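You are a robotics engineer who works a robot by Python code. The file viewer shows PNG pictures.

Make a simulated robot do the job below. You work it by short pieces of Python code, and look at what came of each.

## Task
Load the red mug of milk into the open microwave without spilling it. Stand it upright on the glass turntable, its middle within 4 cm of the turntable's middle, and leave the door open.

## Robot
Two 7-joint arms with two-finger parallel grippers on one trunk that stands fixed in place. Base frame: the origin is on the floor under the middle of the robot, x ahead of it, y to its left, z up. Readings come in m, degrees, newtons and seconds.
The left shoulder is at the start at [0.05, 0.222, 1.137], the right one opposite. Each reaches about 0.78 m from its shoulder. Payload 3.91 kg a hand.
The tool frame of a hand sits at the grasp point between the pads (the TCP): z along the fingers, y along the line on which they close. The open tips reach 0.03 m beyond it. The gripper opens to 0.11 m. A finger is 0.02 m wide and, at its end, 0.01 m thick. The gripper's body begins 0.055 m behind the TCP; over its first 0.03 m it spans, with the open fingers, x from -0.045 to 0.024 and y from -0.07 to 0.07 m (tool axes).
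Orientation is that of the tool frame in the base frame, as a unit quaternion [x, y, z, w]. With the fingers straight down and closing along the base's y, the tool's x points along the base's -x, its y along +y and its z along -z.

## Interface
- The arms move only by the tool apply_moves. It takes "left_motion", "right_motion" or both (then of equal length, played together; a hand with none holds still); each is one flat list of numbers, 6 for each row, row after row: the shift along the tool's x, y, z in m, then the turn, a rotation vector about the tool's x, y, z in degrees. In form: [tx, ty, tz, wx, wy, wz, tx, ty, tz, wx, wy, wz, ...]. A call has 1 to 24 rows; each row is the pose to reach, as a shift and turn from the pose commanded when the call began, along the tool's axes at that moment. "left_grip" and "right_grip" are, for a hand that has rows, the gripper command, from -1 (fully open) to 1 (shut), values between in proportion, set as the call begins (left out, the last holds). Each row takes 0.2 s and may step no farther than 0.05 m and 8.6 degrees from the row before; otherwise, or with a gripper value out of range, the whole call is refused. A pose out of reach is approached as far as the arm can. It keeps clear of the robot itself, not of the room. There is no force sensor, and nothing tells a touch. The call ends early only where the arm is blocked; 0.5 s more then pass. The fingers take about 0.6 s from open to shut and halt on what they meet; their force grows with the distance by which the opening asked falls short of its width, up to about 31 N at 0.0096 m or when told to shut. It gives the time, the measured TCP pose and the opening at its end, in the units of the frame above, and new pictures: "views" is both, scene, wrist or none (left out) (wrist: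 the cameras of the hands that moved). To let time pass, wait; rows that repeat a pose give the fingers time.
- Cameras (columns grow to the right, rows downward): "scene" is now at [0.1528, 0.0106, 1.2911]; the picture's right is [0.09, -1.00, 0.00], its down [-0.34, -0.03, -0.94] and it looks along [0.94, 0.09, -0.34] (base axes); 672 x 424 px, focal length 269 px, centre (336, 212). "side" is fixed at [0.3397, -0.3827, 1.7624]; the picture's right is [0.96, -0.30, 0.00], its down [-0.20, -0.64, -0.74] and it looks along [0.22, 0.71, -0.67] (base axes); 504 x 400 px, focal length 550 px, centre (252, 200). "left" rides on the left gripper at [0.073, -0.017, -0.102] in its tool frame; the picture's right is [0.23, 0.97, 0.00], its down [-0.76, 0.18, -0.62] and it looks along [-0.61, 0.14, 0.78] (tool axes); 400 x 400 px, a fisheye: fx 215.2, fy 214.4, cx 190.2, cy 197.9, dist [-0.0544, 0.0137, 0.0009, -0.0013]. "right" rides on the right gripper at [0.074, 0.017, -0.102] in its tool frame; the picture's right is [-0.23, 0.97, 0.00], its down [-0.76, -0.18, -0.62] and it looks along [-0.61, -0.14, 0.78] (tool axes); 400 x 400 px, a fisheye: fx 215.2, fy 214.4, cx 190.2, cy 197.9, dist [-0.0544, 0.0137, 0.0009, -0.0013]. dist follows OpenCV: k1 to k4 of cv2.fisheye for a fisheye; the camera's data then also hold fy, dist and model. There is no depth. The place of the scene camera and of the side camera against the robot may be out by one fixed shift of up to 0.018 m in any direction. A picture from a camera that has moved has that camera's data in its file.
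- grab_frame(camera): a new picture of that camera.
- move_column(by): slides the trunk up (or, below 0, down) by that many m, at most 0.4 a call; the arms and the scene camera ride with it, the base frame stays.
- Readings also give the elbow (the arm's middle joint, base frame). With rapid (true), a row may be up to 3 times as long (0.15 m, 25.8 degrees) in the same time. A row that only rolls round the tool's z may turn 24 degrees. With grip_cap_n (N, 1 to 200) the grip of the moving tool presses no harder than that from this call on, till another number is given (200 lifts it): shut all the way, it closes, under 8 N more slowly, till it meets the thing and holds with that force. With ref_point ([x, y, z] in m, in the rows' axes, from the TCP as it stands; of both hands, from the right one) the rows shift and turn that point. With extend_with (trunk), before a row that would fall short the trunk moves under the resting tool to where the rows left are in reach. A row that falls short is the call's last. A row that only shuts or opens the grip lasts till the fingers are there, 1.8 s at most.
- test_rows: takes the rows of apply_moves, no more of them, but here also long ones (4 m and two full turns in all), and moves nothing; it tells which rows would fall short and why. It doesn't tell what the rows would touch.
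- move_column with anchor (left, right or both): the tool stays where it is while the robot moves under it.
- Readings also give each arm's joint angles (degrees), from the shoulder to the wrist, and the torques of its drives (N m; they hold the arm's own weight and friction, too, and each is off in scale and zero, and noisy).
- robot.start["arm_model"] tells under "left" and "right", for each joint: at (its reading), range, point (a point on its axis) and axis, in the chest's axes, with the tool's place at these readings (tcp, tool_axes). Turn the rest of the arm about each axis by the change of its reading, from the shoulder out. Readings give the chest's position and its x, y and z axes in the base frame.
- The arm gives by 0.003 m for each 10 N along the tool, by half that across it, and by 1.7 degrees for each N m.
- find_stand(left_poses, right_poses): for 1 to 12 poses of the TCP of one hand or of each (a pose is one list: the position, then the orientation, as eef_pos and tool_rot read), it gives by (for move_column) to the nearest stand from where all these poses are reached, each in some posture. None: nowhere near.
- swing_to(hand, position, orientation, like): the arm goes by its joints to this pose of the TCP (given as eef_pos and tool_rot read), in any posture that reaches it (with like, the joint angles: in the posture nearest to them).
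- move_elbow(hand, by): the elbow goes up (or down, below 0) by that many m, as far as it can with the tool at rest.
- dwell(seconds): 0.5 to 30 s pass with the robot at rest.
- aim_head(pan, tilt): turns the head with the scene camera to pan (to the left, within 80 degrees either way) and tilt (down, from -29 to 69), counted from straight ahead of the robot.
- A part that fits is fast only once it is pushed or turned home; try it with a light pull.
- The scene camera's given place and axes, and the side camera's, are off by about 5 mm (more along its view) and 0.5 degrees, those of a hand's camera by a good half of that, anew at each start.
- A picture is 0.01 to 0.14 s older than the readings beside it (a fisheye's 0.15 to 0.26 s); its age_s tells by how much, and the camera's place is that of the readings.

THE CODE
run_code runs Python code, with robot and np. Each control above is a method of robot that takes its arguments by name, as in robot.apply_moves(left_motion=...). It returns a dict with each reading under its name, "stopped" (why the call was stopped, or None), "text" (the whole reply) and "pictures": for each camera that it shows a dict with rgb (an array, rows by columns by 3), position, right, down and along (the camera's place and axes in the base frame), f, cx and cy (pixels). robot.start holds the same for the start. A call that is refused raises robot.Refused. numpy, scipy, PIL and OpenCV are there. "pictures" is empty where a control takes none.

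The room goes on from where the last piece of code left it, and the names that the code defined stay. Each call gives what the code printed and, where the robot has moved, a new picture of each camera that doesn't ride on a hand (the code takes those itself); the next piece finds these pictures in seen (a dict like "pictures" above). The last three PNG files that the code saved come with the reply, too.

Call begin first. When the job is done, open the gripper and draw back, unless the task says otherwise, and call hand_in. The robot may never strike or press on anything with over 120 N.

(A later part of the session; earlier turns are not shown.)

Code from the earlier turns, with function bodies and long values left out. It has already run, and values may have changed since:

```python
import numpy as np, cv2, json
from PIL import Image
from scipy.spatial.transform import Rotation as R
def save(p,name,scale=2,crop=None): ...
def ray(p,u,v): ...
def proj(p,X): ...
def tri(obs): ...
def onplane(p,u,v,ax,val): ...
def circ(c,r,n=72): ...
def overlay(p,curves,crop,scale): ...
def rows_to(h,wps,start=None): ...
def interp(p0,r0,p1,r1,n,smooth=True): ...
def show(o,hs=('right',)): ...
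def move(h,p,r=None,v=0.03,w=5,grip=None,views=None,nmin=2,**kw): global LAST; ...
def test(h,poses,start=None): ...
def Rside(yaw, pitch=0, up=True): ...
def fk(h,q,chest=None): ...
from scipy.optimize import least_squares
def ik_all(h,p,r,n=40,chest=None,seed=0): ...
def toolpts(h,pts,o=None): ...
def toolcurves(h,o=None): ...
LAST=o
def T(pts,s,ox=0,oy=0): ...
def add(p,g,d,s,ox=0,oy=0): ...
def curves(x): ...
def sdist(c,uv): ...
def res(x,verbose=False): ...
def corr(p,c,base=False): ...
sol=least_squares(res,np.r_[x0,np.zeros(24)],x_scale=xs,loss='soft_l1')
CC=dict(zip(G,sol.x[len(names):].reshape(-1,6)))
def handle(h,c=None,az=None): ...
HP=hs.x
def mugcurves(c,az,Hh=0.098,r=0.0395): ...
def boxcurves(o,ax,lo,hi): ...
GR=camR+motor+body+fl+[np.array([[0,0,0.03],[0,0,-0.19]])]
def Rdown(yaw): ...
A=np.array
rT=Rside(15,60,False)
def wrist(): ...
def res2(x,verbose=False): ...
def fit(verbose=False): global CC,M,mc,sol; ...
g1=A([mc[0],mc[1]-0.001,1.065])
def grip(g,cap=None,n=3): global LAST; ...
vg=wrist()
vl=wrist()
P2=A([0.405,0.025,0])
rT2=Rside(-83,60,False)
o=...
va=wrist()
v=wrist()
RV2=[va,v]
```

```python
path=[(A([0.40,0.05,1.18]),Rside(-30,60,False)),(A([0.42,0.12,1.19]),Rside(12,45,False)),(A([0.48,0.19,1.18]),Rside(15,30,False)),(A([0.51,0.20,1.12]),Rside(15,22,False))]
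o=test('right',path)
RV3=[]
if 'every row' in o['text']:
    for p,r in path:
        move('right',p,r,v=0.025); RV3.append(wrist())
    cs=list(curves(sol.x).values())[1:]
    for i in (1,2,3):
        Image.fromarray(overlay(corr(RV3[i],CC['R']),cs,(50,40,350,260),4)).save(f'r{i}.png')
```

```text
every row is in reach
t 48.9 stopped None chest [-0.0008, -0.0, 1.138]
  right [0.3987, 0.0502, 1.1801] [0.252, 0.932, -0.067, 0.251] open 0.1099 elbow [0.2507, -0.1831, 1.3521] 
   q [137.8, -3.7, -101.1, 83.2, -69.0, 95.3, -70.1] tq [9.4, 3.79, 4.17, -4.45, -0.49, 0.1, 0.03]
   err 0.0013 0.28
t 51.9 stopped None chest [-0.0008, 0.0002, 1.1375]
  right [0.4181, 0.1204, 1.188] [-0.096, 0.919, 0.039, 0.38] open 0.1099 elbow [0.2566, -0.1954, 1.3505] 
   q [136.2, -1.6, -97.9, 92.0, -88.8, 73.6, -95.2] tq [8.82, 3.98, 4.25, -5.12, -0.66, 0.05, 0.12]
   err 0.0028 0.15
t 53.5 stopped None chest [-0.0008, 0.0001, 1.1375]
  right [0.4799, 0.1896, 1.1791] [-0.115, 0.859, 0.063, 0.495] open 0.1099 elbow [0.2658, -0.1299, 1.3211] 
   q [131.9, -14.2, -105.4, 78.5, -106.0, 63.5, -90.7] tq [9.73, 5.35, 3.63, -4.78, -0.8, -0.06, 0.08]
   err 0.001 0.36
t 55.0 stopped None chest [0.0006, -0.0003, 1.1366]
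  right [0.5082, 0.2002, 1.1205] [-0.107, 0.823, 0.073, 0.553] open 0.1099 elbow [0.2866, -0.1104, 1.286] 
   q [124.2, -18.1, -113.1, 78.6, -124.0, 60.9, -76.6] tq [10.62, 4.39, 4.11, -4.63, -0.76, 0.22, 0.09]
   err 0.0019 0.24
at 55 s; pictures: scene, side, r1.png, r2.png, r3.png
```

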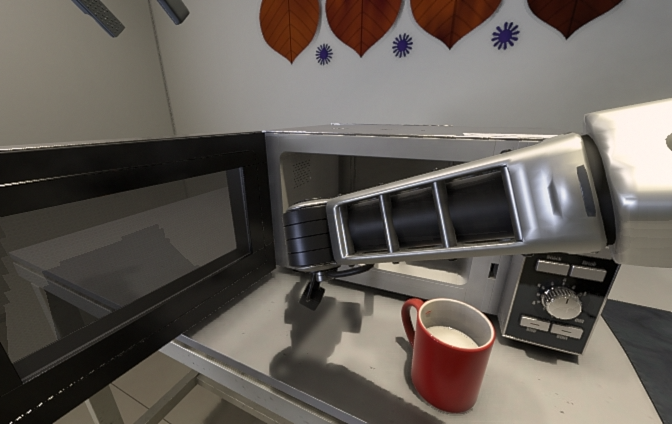

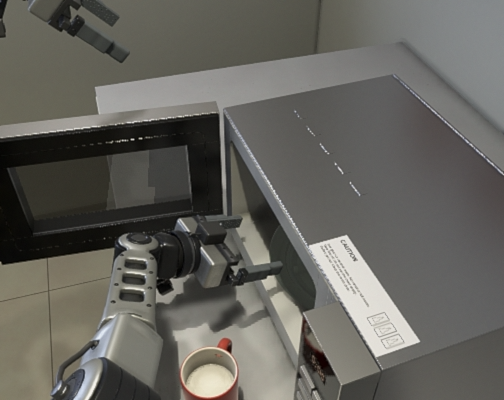

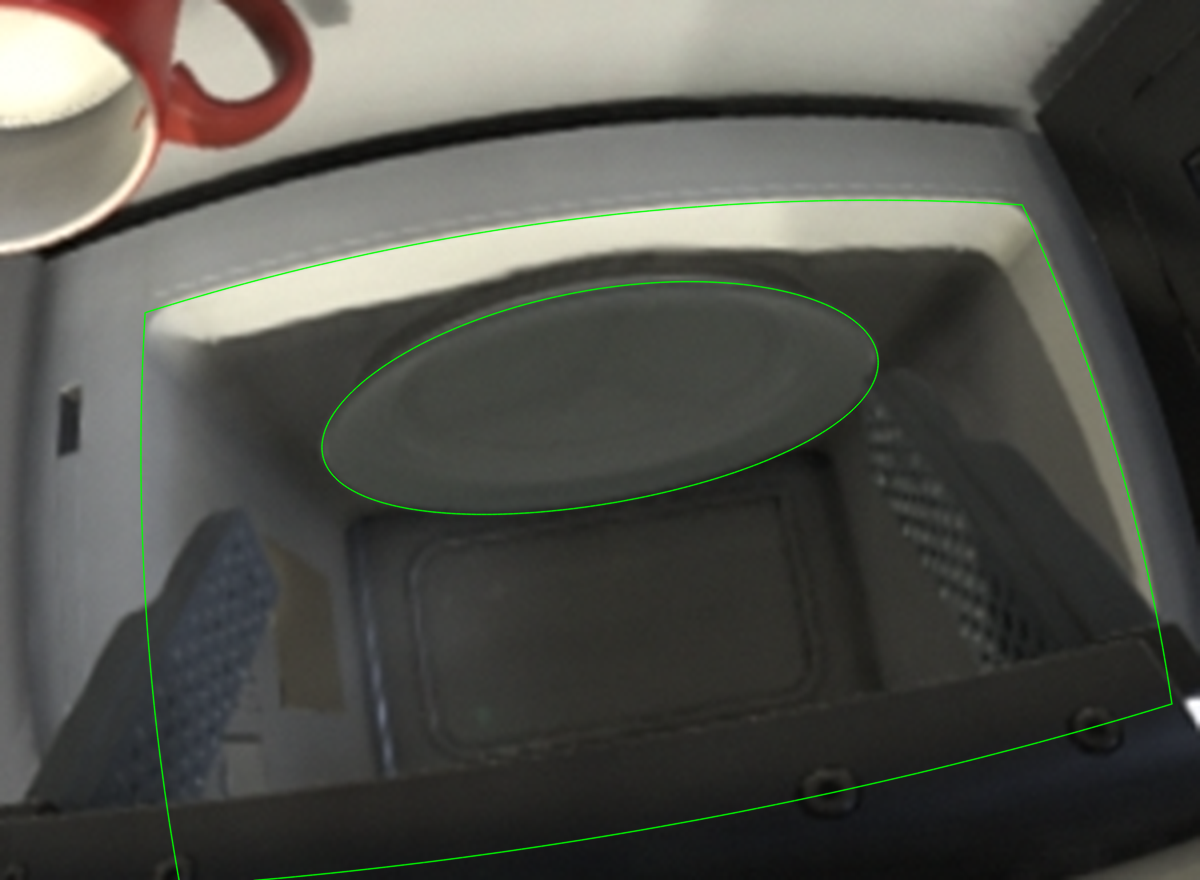

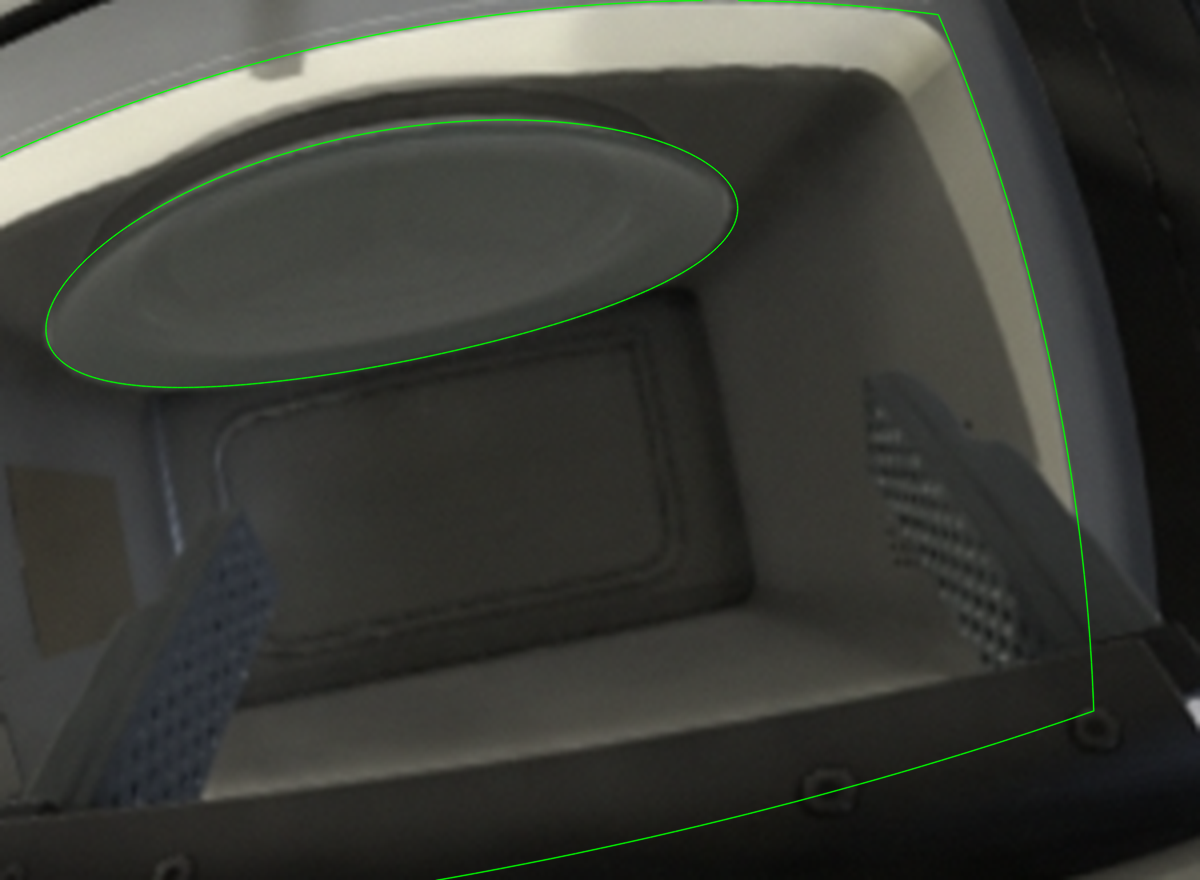

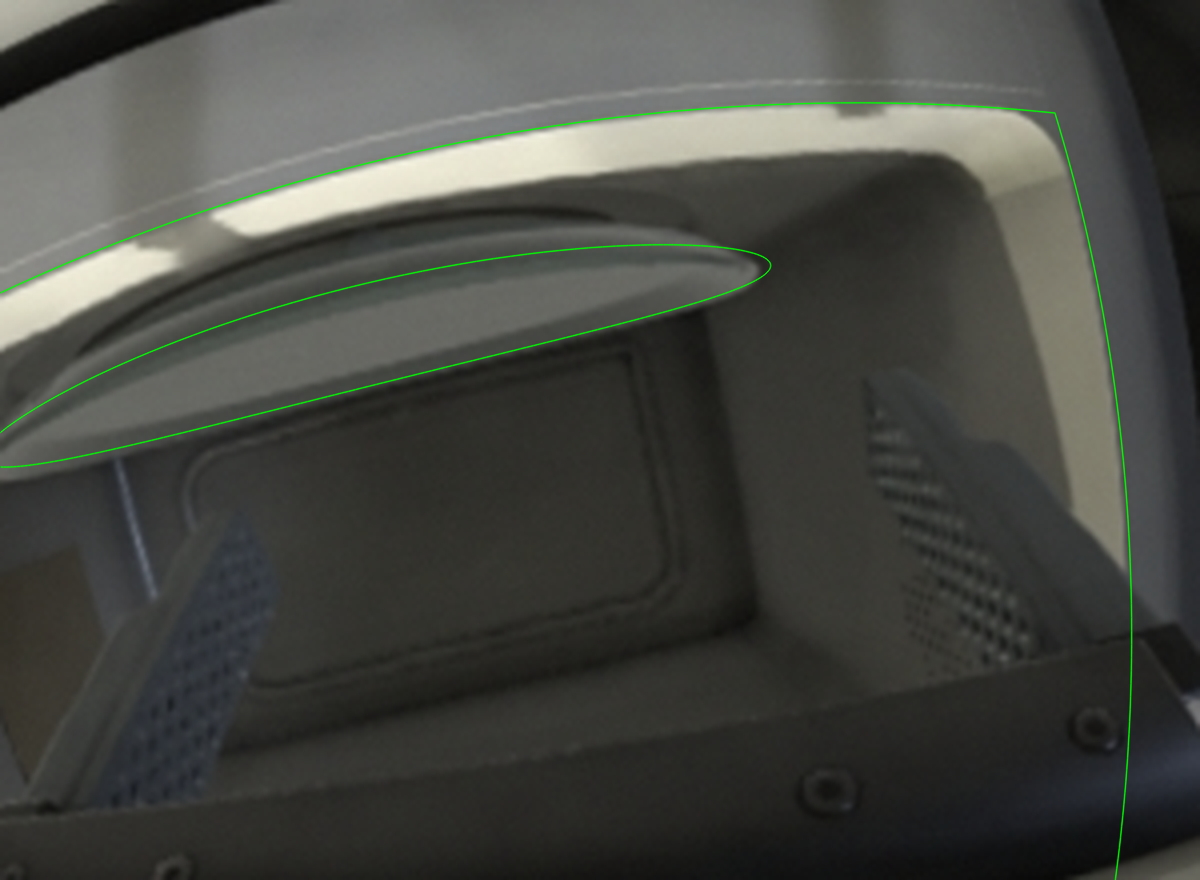

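```python
vv=corr(RV3[3],CC['R'])
print('ceiling rear',tri([(vv,50+755/4,40+615/4),(corr(RV3[2],CC['R']),50+752/4,40+598/4),]), onplane(vv,50+500/4,40+678/4,0,0.85))
rs=Rside(22,22,False); hz=A([np.cos(np.radians(22)),np.sin(np.radians(22)),0])
m2=A([0.405,0.024,1.085]); g2=A([m2[0],m2[1],1.049])-0.010*hz
path=[(A([0.46,0.16,1.17]),Rside(18,25,False)),(g2-0.025*hz+[0,0,0.09],rs)]
o=test('right',path+[(g2-0.025*hz,rs),(g2,rs)])
if 'every row' in o['text']:
    for p,r in path: move('right',p,r,v=0.025)
    v=wrist()
    Image.fromarray(overlay(corr(v,CC['R']),mugcurves(m2,HP[0]-98,0.096),(0,0,400,300),3)).save('a.png')
```

```text
ceiling rear (array([0.8294, 0.3504, 1.2322]), array([0.0005, 0.0005])) [0.85   0.2024 1.2365]
every row is in reach
t 56.6 stopped None chest [0.0006, -0.0003, 1.1366]
  right [0.4578, 0.1579, 1.1679] [-0.135, 0.833, 0.084, 0.53] open 0.1099 elbow [0.2663, -0.1663, 1.3323] 
   q [133.3, -6.5, -106.1, 95.6, -117.6, 63.6, -79.3] tq [9.63, 4.35, 4.07, -4.62, -0.68, 0.26, 0.1]
   err 0.0037 0.36
t 59.5 stopped None chest [0.0006, -0.0003, 1.1367]
  right [0.3713, 0.0106, 1.1369] [-0.156, 0.815, 0.107, 0.548] open 0.1099 elbow [0.2421, -0.3081, 1.3502] 
   q [139.0, 19.8, -108.9, 139.3, -130.8, 70.3, -63.1] tq [8.1, 1.28, 3.91, -4.02, -0.61, 0.43, 0.04]
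   err 0.0025 0.31
at 59 s; pictures: scene, side, a.png
```

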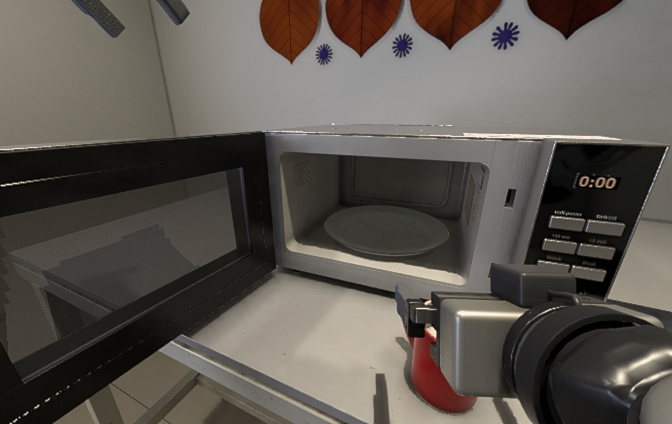

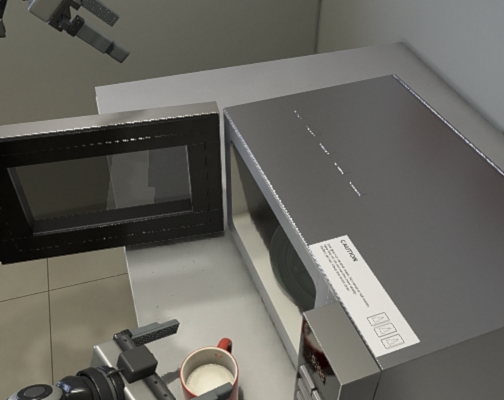

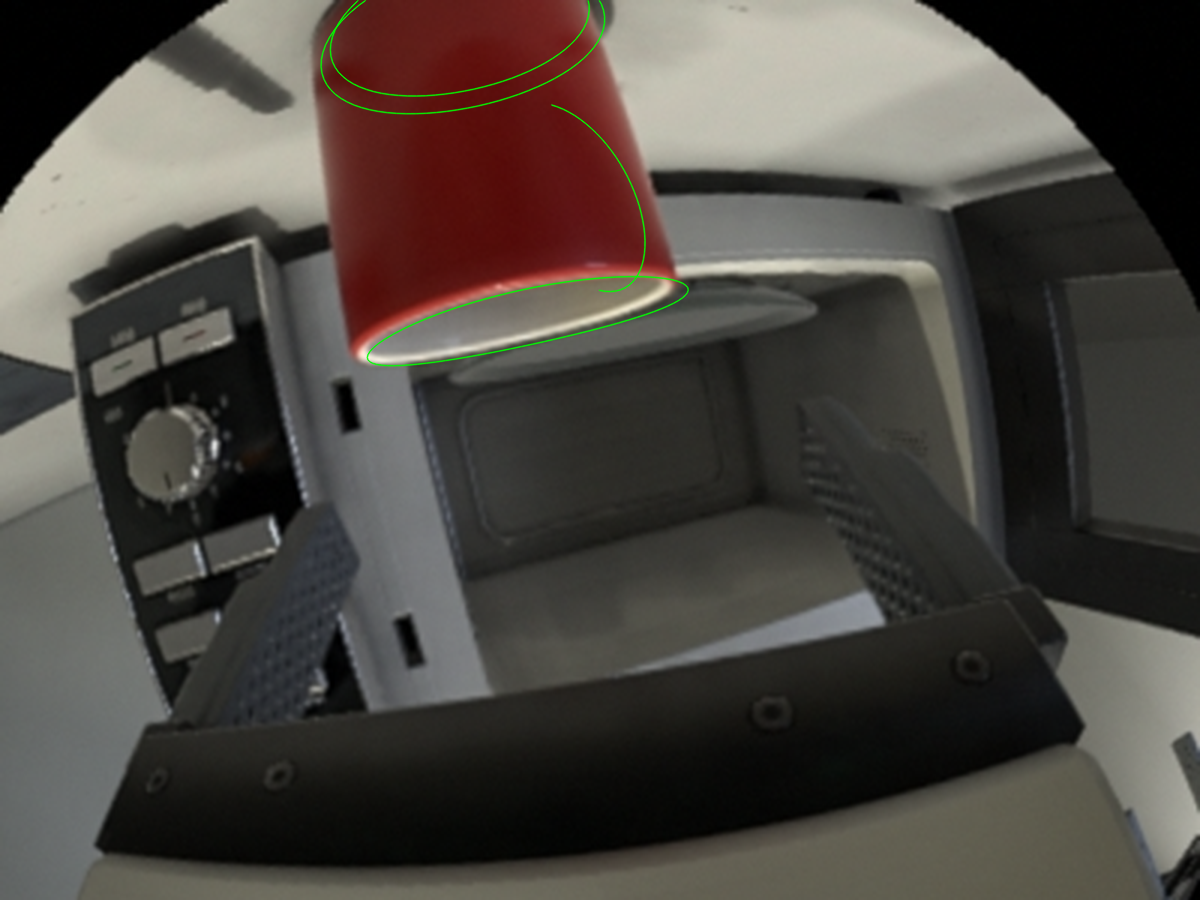

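```python
v4=v
ob=[(corr(v4,CC['R']),T([(360,357),(672,281),(520,335),(440,308),(600,274)],3)),(corr(RV2[1],CC['R']),T([(1071,250),(1160,176),(1261,225),(1165,298)],2,-400,0))]
s=least_squares(lambda c:np.concatenate([sdist(proj(p,circ(c,0.0376,180)),uv) for p,uv in ob]),m2,x_scale=0.01); print(s.x,np.round(s.fun,1))
print('top edge',[onplane(corr(v4,CC['R']),u/3,w/3,0,0.5304-0.0668*(y-0.16)) for u,w,y in ((640,667,0.06),(870,596,0.2))])
m2=A([0.4055,0.0215,1.085])
g2=A([m2[0],m2[1],1.050])-0.010*hz
move('right',g2-0.025*hz+[0,0,0.04],rs,v=0.015)
move('right',g2-0.025*hz,rs,v=0.012)
v=wrist()
Image.fromarray(overlay(corr(v,CC['R']),mugcurves(m2,HP[0]-98,0.096),(0,0,400,300),3)).save('a.png')
```

```text
[0.4044 0.0206 1.0838] [ 0.3  2.2 -2.  -0.6  0.2  0.1 -2.1  1.6  0.2]
top edge [array([0.5371, 0.0786, 1.2365]), array([0.5277, 0.2256, 1.239 ])]
t 61.0 stopped None chest [0.0006, -0.0003, 1.1367]
  right [0.3729, 0.0084, 1.0897] [-0.156, 0.815, 0.106, 0.548] open 0.1099 elbow [0.2713, -0.2868, 1.3264] 
   q [131.9, 15.8, -114.3, 141.8, -141.9, 75.7, -56.1] tq [7.94, 1.13, 3.79, -2.31, -0.77, 0.53, 0.07]
   err 0.0003 0.31
t 62.6 stopped None chest [-0.001, 0.0001, 1.1384]
  right [0.3714, 0.0083, 1.0507] [-0.156, 0.815, 0.106, 0.548] open 0.1099 elbow [0.2925, -0.2641, 1.3027] 
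   q [126.2, 11.5, -120.0, 141.9, -150.4, 80.1, -50.7] tq [8.23, 0.84, 3.73, -2.02, -0.63, 0.64, 0.12]
   err 0.0018 0.31
at 63 s; pictures: scene, side, a.png
```

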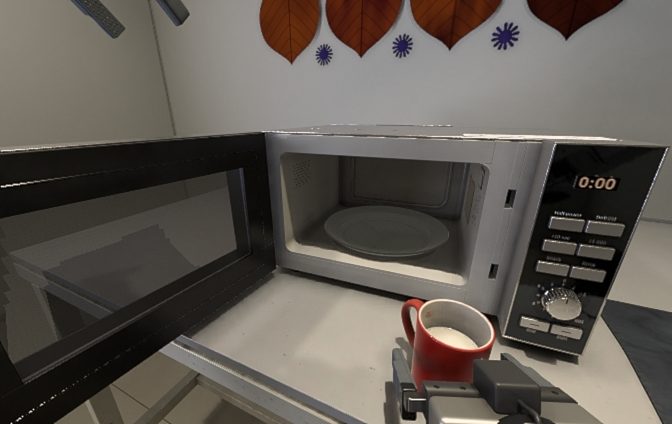

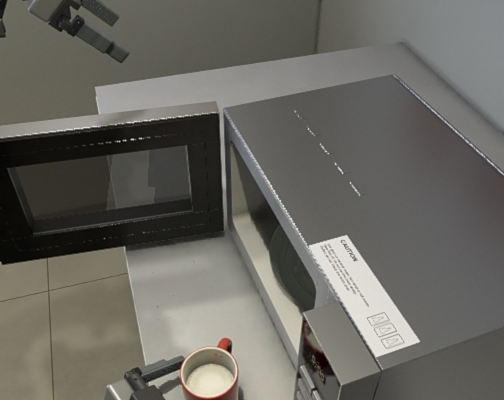

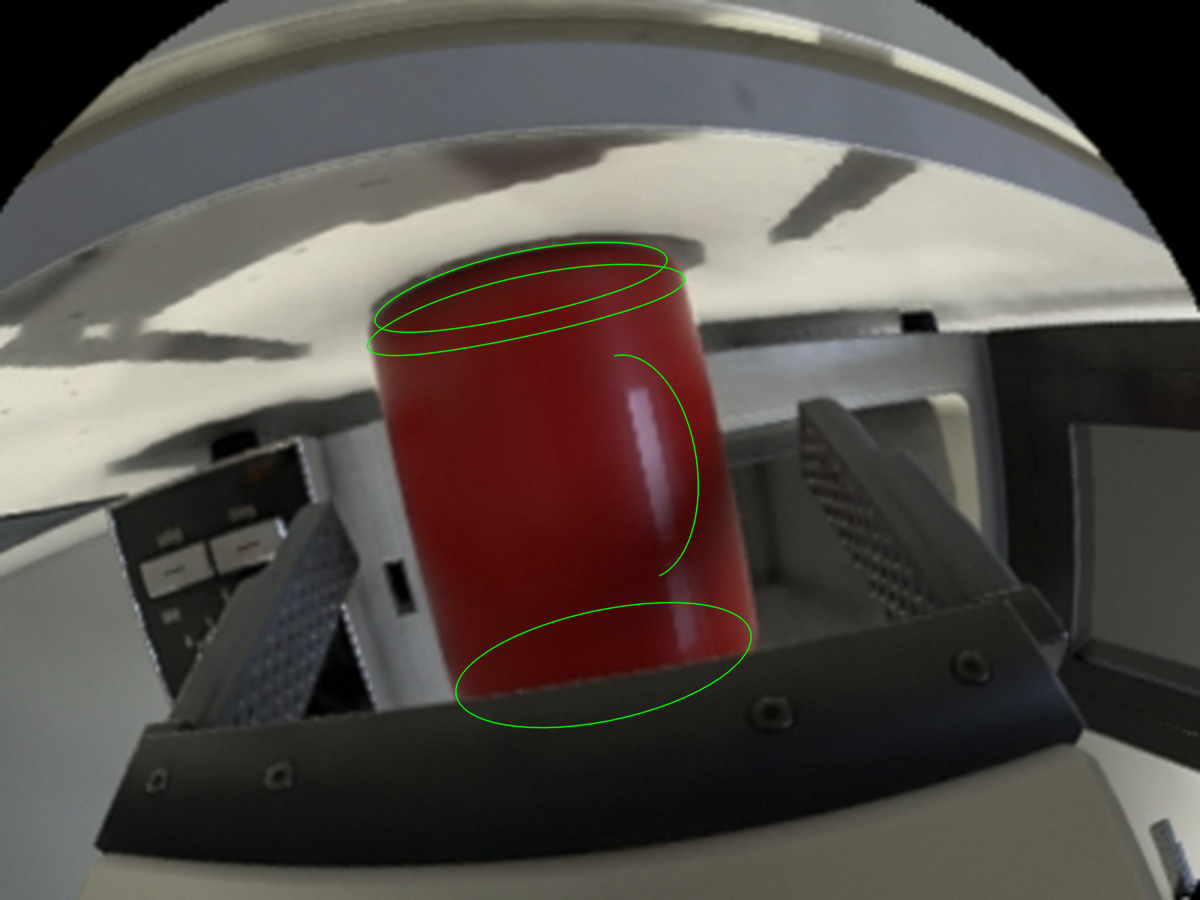

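```python
move('right',g2,rs,v=0.008)
v=wrist()
Image.fromarray(overlay(corr(v,CC['R']),mugcurves(m2,HP[0]-98,0.096),(0,0,400,300),3)).save('a.png')
o=robot.aim_head(pan=12,tilt=35); LAST=o
save(o['pictures']['scene'],'b.png',4,(270,200,560,424))
```

```text
t 63.9 stopped None chest [-0.001, 0.0001, 1.1384]
  right [0.3946, 0.0157, 1.0504] [-0.156, 0.815, 0.106, 0.548] open 0.1099 elbow [0.2962, -0.2696, 1.2966] 
   q [125.4, 11.7, -120.8, 137.1, -151.2, 76.1, -52.9] tq [8.67, 1.89, 3.43, -2.11, -0.73, 0.51, 0.03]
   err 0.0027 0.31
at 65 s; pictures: scene, side, a.png, b.png
```

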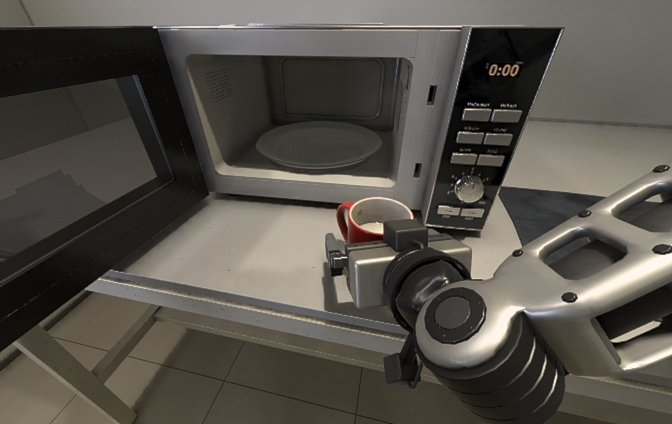

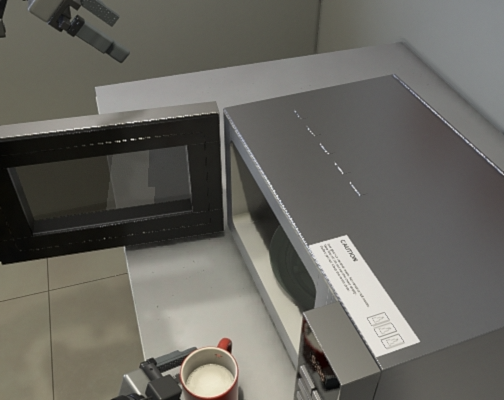

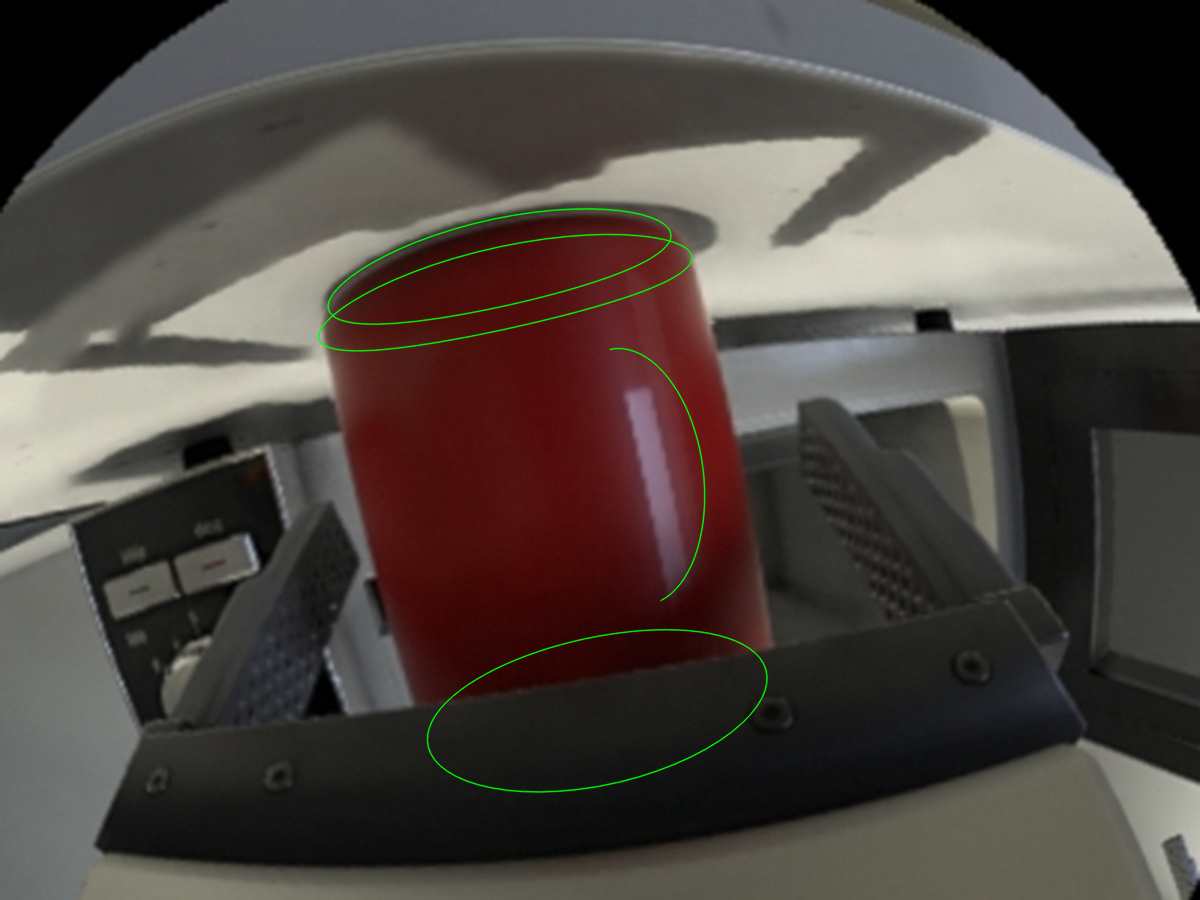

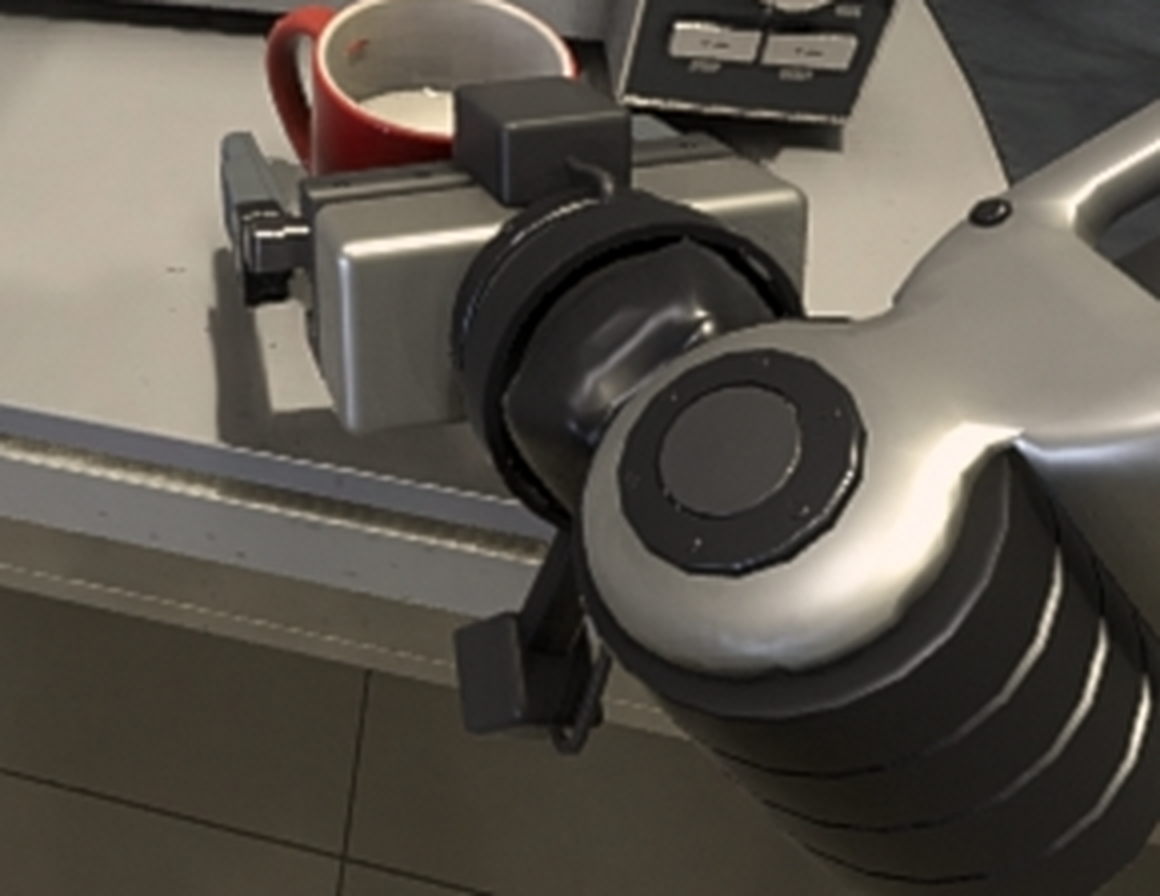

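```python
grip(-0.62)
grip(1,6,8)
grip(1,200,4)
vg=wrist(); GRASP=dict(p=A(LAST['right_eef_pos']),r=R.from_quat(LAST['right_tool_rot']))
if 0.074<LAST['right_opening']<0.084:
    move('right',g2+[0,0,0.02],rs,v=0.006)
vl=wrist()
Image.fromarray(np.hstack([vg['rgb'][:300],vl['rgb'][:300]])).resize((1600,600),Image.LANCZOS).save('a.png')
def redmask(p):
    a=np.asarray(p['rgb']).astype(float); return (a[...,0]>1.6*a[...,1])&(a[...,0]>1.6*a[...,2])&(a[...,0]>25)
def slip(p):
    a,b=redmask(vg),redmask(p); 
    print('mask',a.sum(),b.sum(),'centroid',np.argwhere(a).mean(0),np.argwhere(b).mean(0),'top row',[np.argmax(a[:,c]) for c in (130,170,210)],[np.argmax(b[:,c]) for c in (130,170,210)])
slip(vl)
```

```text
t 66.0 stopped None chest [-0.001, 0.0001, 1.1384]
  right [0.3944, 0.0155, 1.0503] [-0.157, 0.815, 0.107, 0.548] open 0.0887 elbow [0.2962, -0.2696, 1.2966] 
   q [125.4, 11.7, -120.8, 137.1, -151.2, 76.1, -52.9] tq [9.19, 1.35, 3.98, -2.08, -0.67, 0.55, 0.05]
t 68.6 stopped None chest [-0.001, -0.0, 1.1384]
  right [0.3945, 0.0153, 1.0504] [-0.155, 0.815, 0.107, 0.549] open 0.0784 elbow [0.2962, -0.2696, 1.2966] 
   q [125.3, 11.8, -120.8, 137.2, -151.3, 76.1, -52.8] tq [8.99, 1.11, 4.01, -1.91, -0.72, 0.32, -0.01]
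t 69.5 stopped None chest [-0.0011, -0.0, 1.1384]
  right [0.3946, 0.0156, 1.0504] [-0.158, 0.814, 0.11, 0.548] open 0.0782 elbow [0.2965, -0.2659, 1.3018] 
   q [125.3, 11.9, -120.9, 137.2, -151.6, 75.8, -52.9] tq [8.04, 0.05, 3.3, -1.2, -0.39, 0.2, -0.01]
t 71.0 stopped None chest [-0.0007, -0.0, 1.1383]
  right [0.3952, 0.0169, 1.0676] [-0.16, 0.814, 0.108, 0.547] open 0.0782 elbow [0.2872, -0.2754, 1.3127] 
   q [128.3, 13.7, -118.5, 137.2, -147.4, 73.6, -55.5] tq [10.7, 2.54, 5.21, -3.18, -1.29, 0.98, 0.04]
   err 0.0027 0.33
mask 17869 17951 centroid [151.4749 180.939 ] [151.5198 180.9586] top row [np.int64(87), np.int64(73), np.int64(72)] [np.int64(87), np.int64(74), np.int64(72)]
at 71 s; pictures: scene, side, a.png
```

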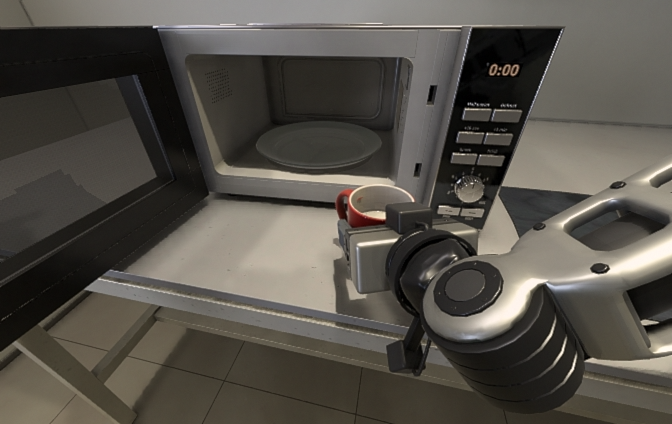

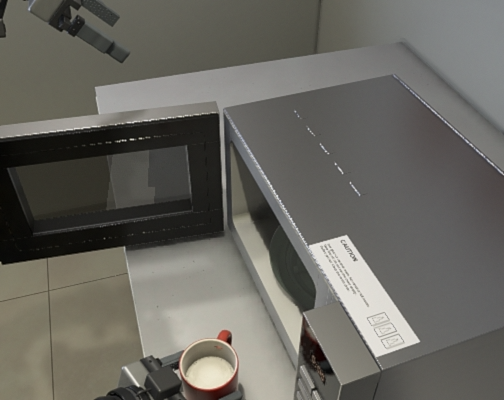

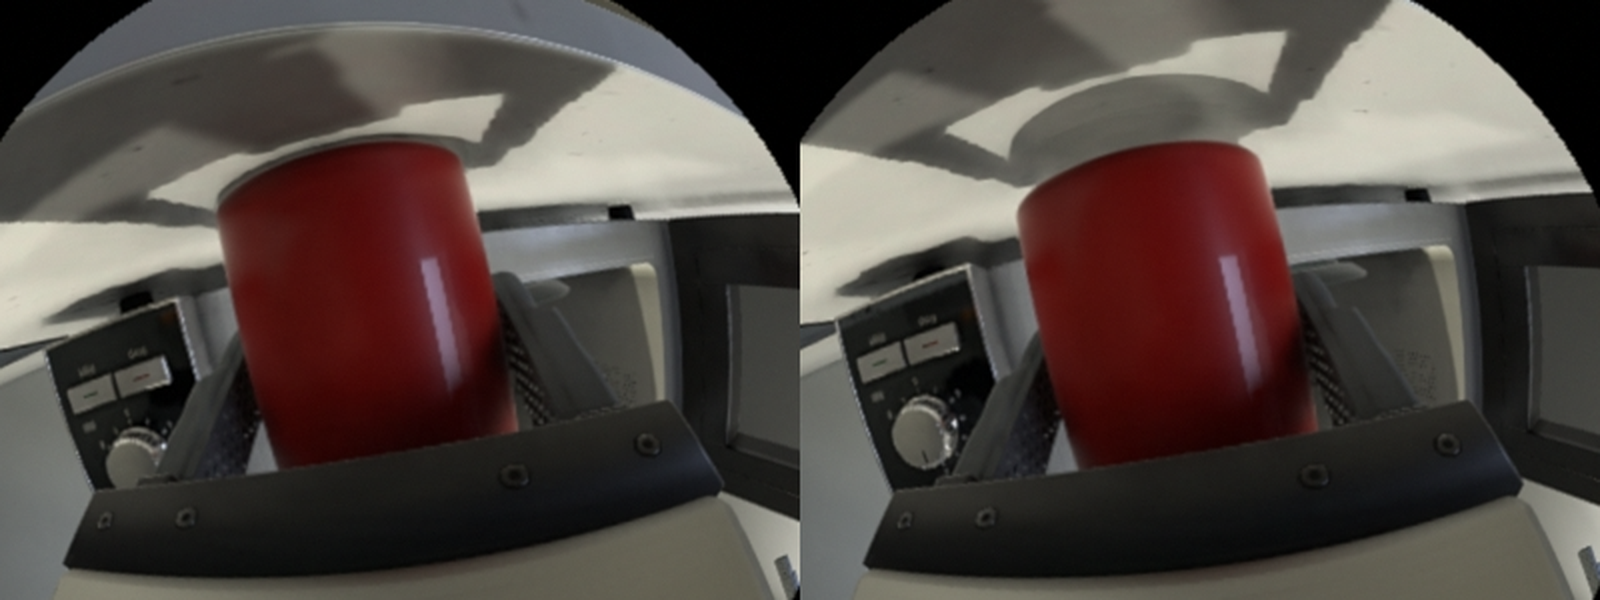

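```python
r2=Rside(18,22,False); h2=A([np.cos(np.radians(18)),np.sin(np.radians(18)),0]); F=A([0.6617,0.1697,0])
def L(s,z): return F-s*h2+[0,0,z]
path=[(g2+[0.005,0.01,0.093],rs),(L(0.22,1.143),r2)]
o=test('right',path+[(L(0.1,1.143),r2),(L(0.05,1.14),r2),(L(0,1.125),r2),(L(0,1.113),r2)])
def heldmug(o=None):
    o=o or LAST
    rr=R.from_quat(o['right_tool_rot'])*GRASP['r'].inv()
    return lambda X: rr.apply(np.atleast_2d(X)-GRASP['p'])+A(o['right_eef_pos'])
def check(name='a.png'):
    v=wrist(); slip(v); f=heldmug()
    cur=[f(c) for c in mugcurves(m2,HP[0]-98,0.096)[:2]]
    cs=[circ([0.684,0.177,1.066],0.134)]+list(curves(sol.x).values())[2:6]
    Image.fromarray(overlay(corr(v,CC['R']),cur+cs,(0,0,400,300),3)).save(name)
    print('mug bottom centre',f(m2-[0,0,0.096])[0],'tilt',np.degrees(np.arccos((f(m2)-f(m2-[0,0,1]))[0,2])))
    return v
if 'every row' in o['text']:
    for p,r in path: move('right',p,r,v=0.013)
    o=robot.aim_head(pan=15,tilt=20); LAST=o
    check()
```

```text
every row is in reach
t 73.3 stopped None chest [-0.0007, 0.0001, 1.1388]
  right [0.4012, 0.0268, 1.1414] [-0.159, 0.814, 0.107, 0.549] open 0.0782 elbow [0.2488, -0.2949, 1.3451] 
   q [137.9, 17.4, -111.1, 132.6, -132.3, 66.3, -65.4] tq [10.12, 2.78, 5.41, -5.02, -1.32, 0.74, 0.02]
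   err 0.0019 0.09
t 75.8 stopped None chest [0.0013, -0.0008, 1.1368]
  right [0.4512, 0.1018, 1.141] [-0.131, 0.82, 0.089, 0.55] open 0.0782 elbow [0.2741, -0.2159, 1.3389] 
   q [133.3, 2.2, -110.7, 111.2, -128.1, 65.1, -68.6] tq [11.02, 4.77, 5.16, -5.71, -1.47, 0.63, 0.01]
   err 0.0024 0.38
mask 17869 18282 centroid [151.4749 180.939 ] [151.4547 181.4189] top row [np.int64(87), np.int64(73), np.int64(72)] [np.int64(87), np.int64(73), np.int64(72)]
mug bottom centre [0.4626 0.1064 1.0797] tilt 0.3380354488806653
at 77 s; pictures: scene, side, a.png
```

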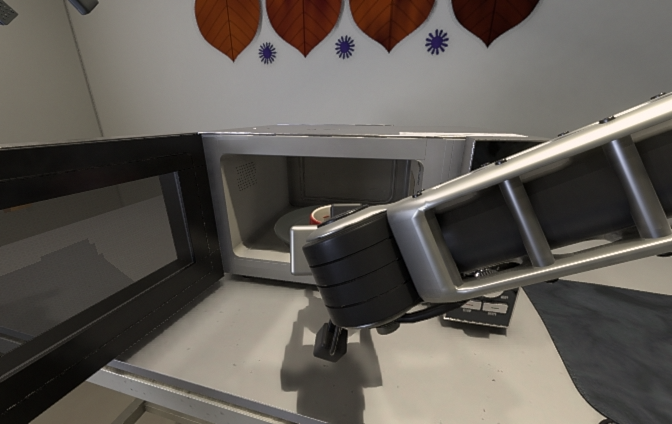

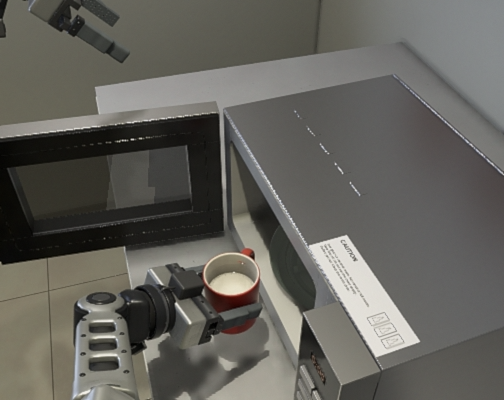

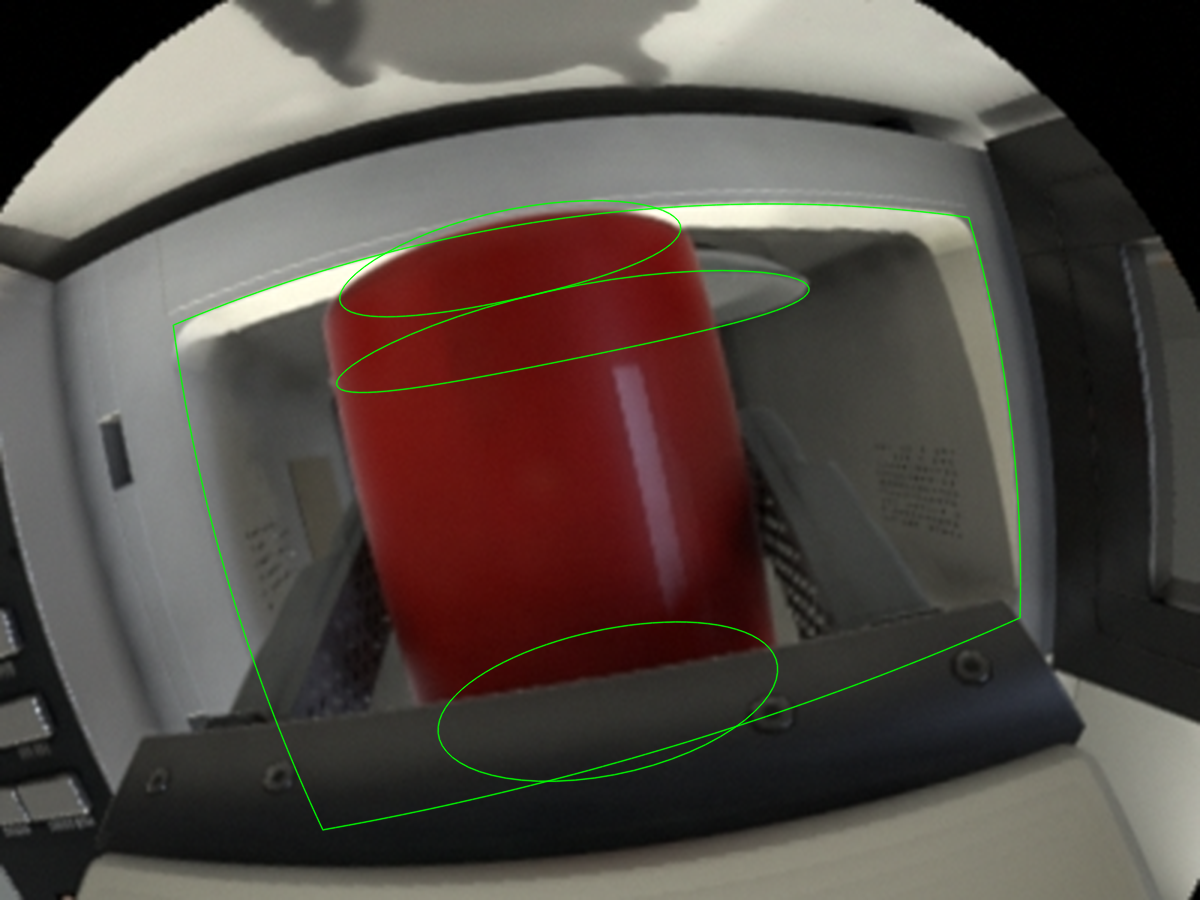

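```python
move('right',L(0.15,1.143),r2,v=0.012)
move('right',L(0.10,1.142),r2,v=0.010)
check()
s_=robot.grab_frame(camera='scene')['pictures']['scene']
cur=[toolpts('right',c) for c in GR]
Image.fromarray(overlay(corr(s_,CC['S']),list(curves(sol.x).values())[2:6],(200,110,480,330),4)).save('b.png')
save(robot.grab_frame(camera='side')['pictures']['side'],'c.png',4,(130,150,380,400))
```

```text
t 79.4 stopped None chest [0.0013, -0.0008, 1.1368]
  right [0.5193, 0.123, 1.1418] [-0.131, 0.819, 0.089, 0.552] open 0.0782 elbow [0.2899, -0.1949, 1.3105] 
   q [127.7, -1.5, -113.6, 95.1, -128.9, 57.0, -76.5] tq [13.67, 4.18, 5.95, -5.4, -1.44, 0.48, 0.09]
   err 0.0013 0.23
t 81.4 stopped None chest [0.0014, -0.0008, 1.1368]
  right [0.5648, 0.1375, 1.1415] [-0.131, 0.819, 0.089, 0.552] open 0.0782 elbow [0.3016, -0.1756, 1.2924] 
   q [123.2, -5.2, -115.1, 82.0, -127.4, 51.2, -83.2] tq [14.94, 4.1, 5.45, -6.38, -1.26, 0.13, 0.02]
   err 0.0023 0.23
mask 17869 18118 centroid [151.4749 180.939 ] [150.8902 181.1016] top row [np.int64(87), np.int64(73), np.int64(72)] [np.int64(87), np.int64(73), np.int64(71)]
mug bottom centre [0.5762 0.1424 1.0801] tilt 0.2724840160714693
at 81 s; pictures: scene, side, a.png, b.png, c.png
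```

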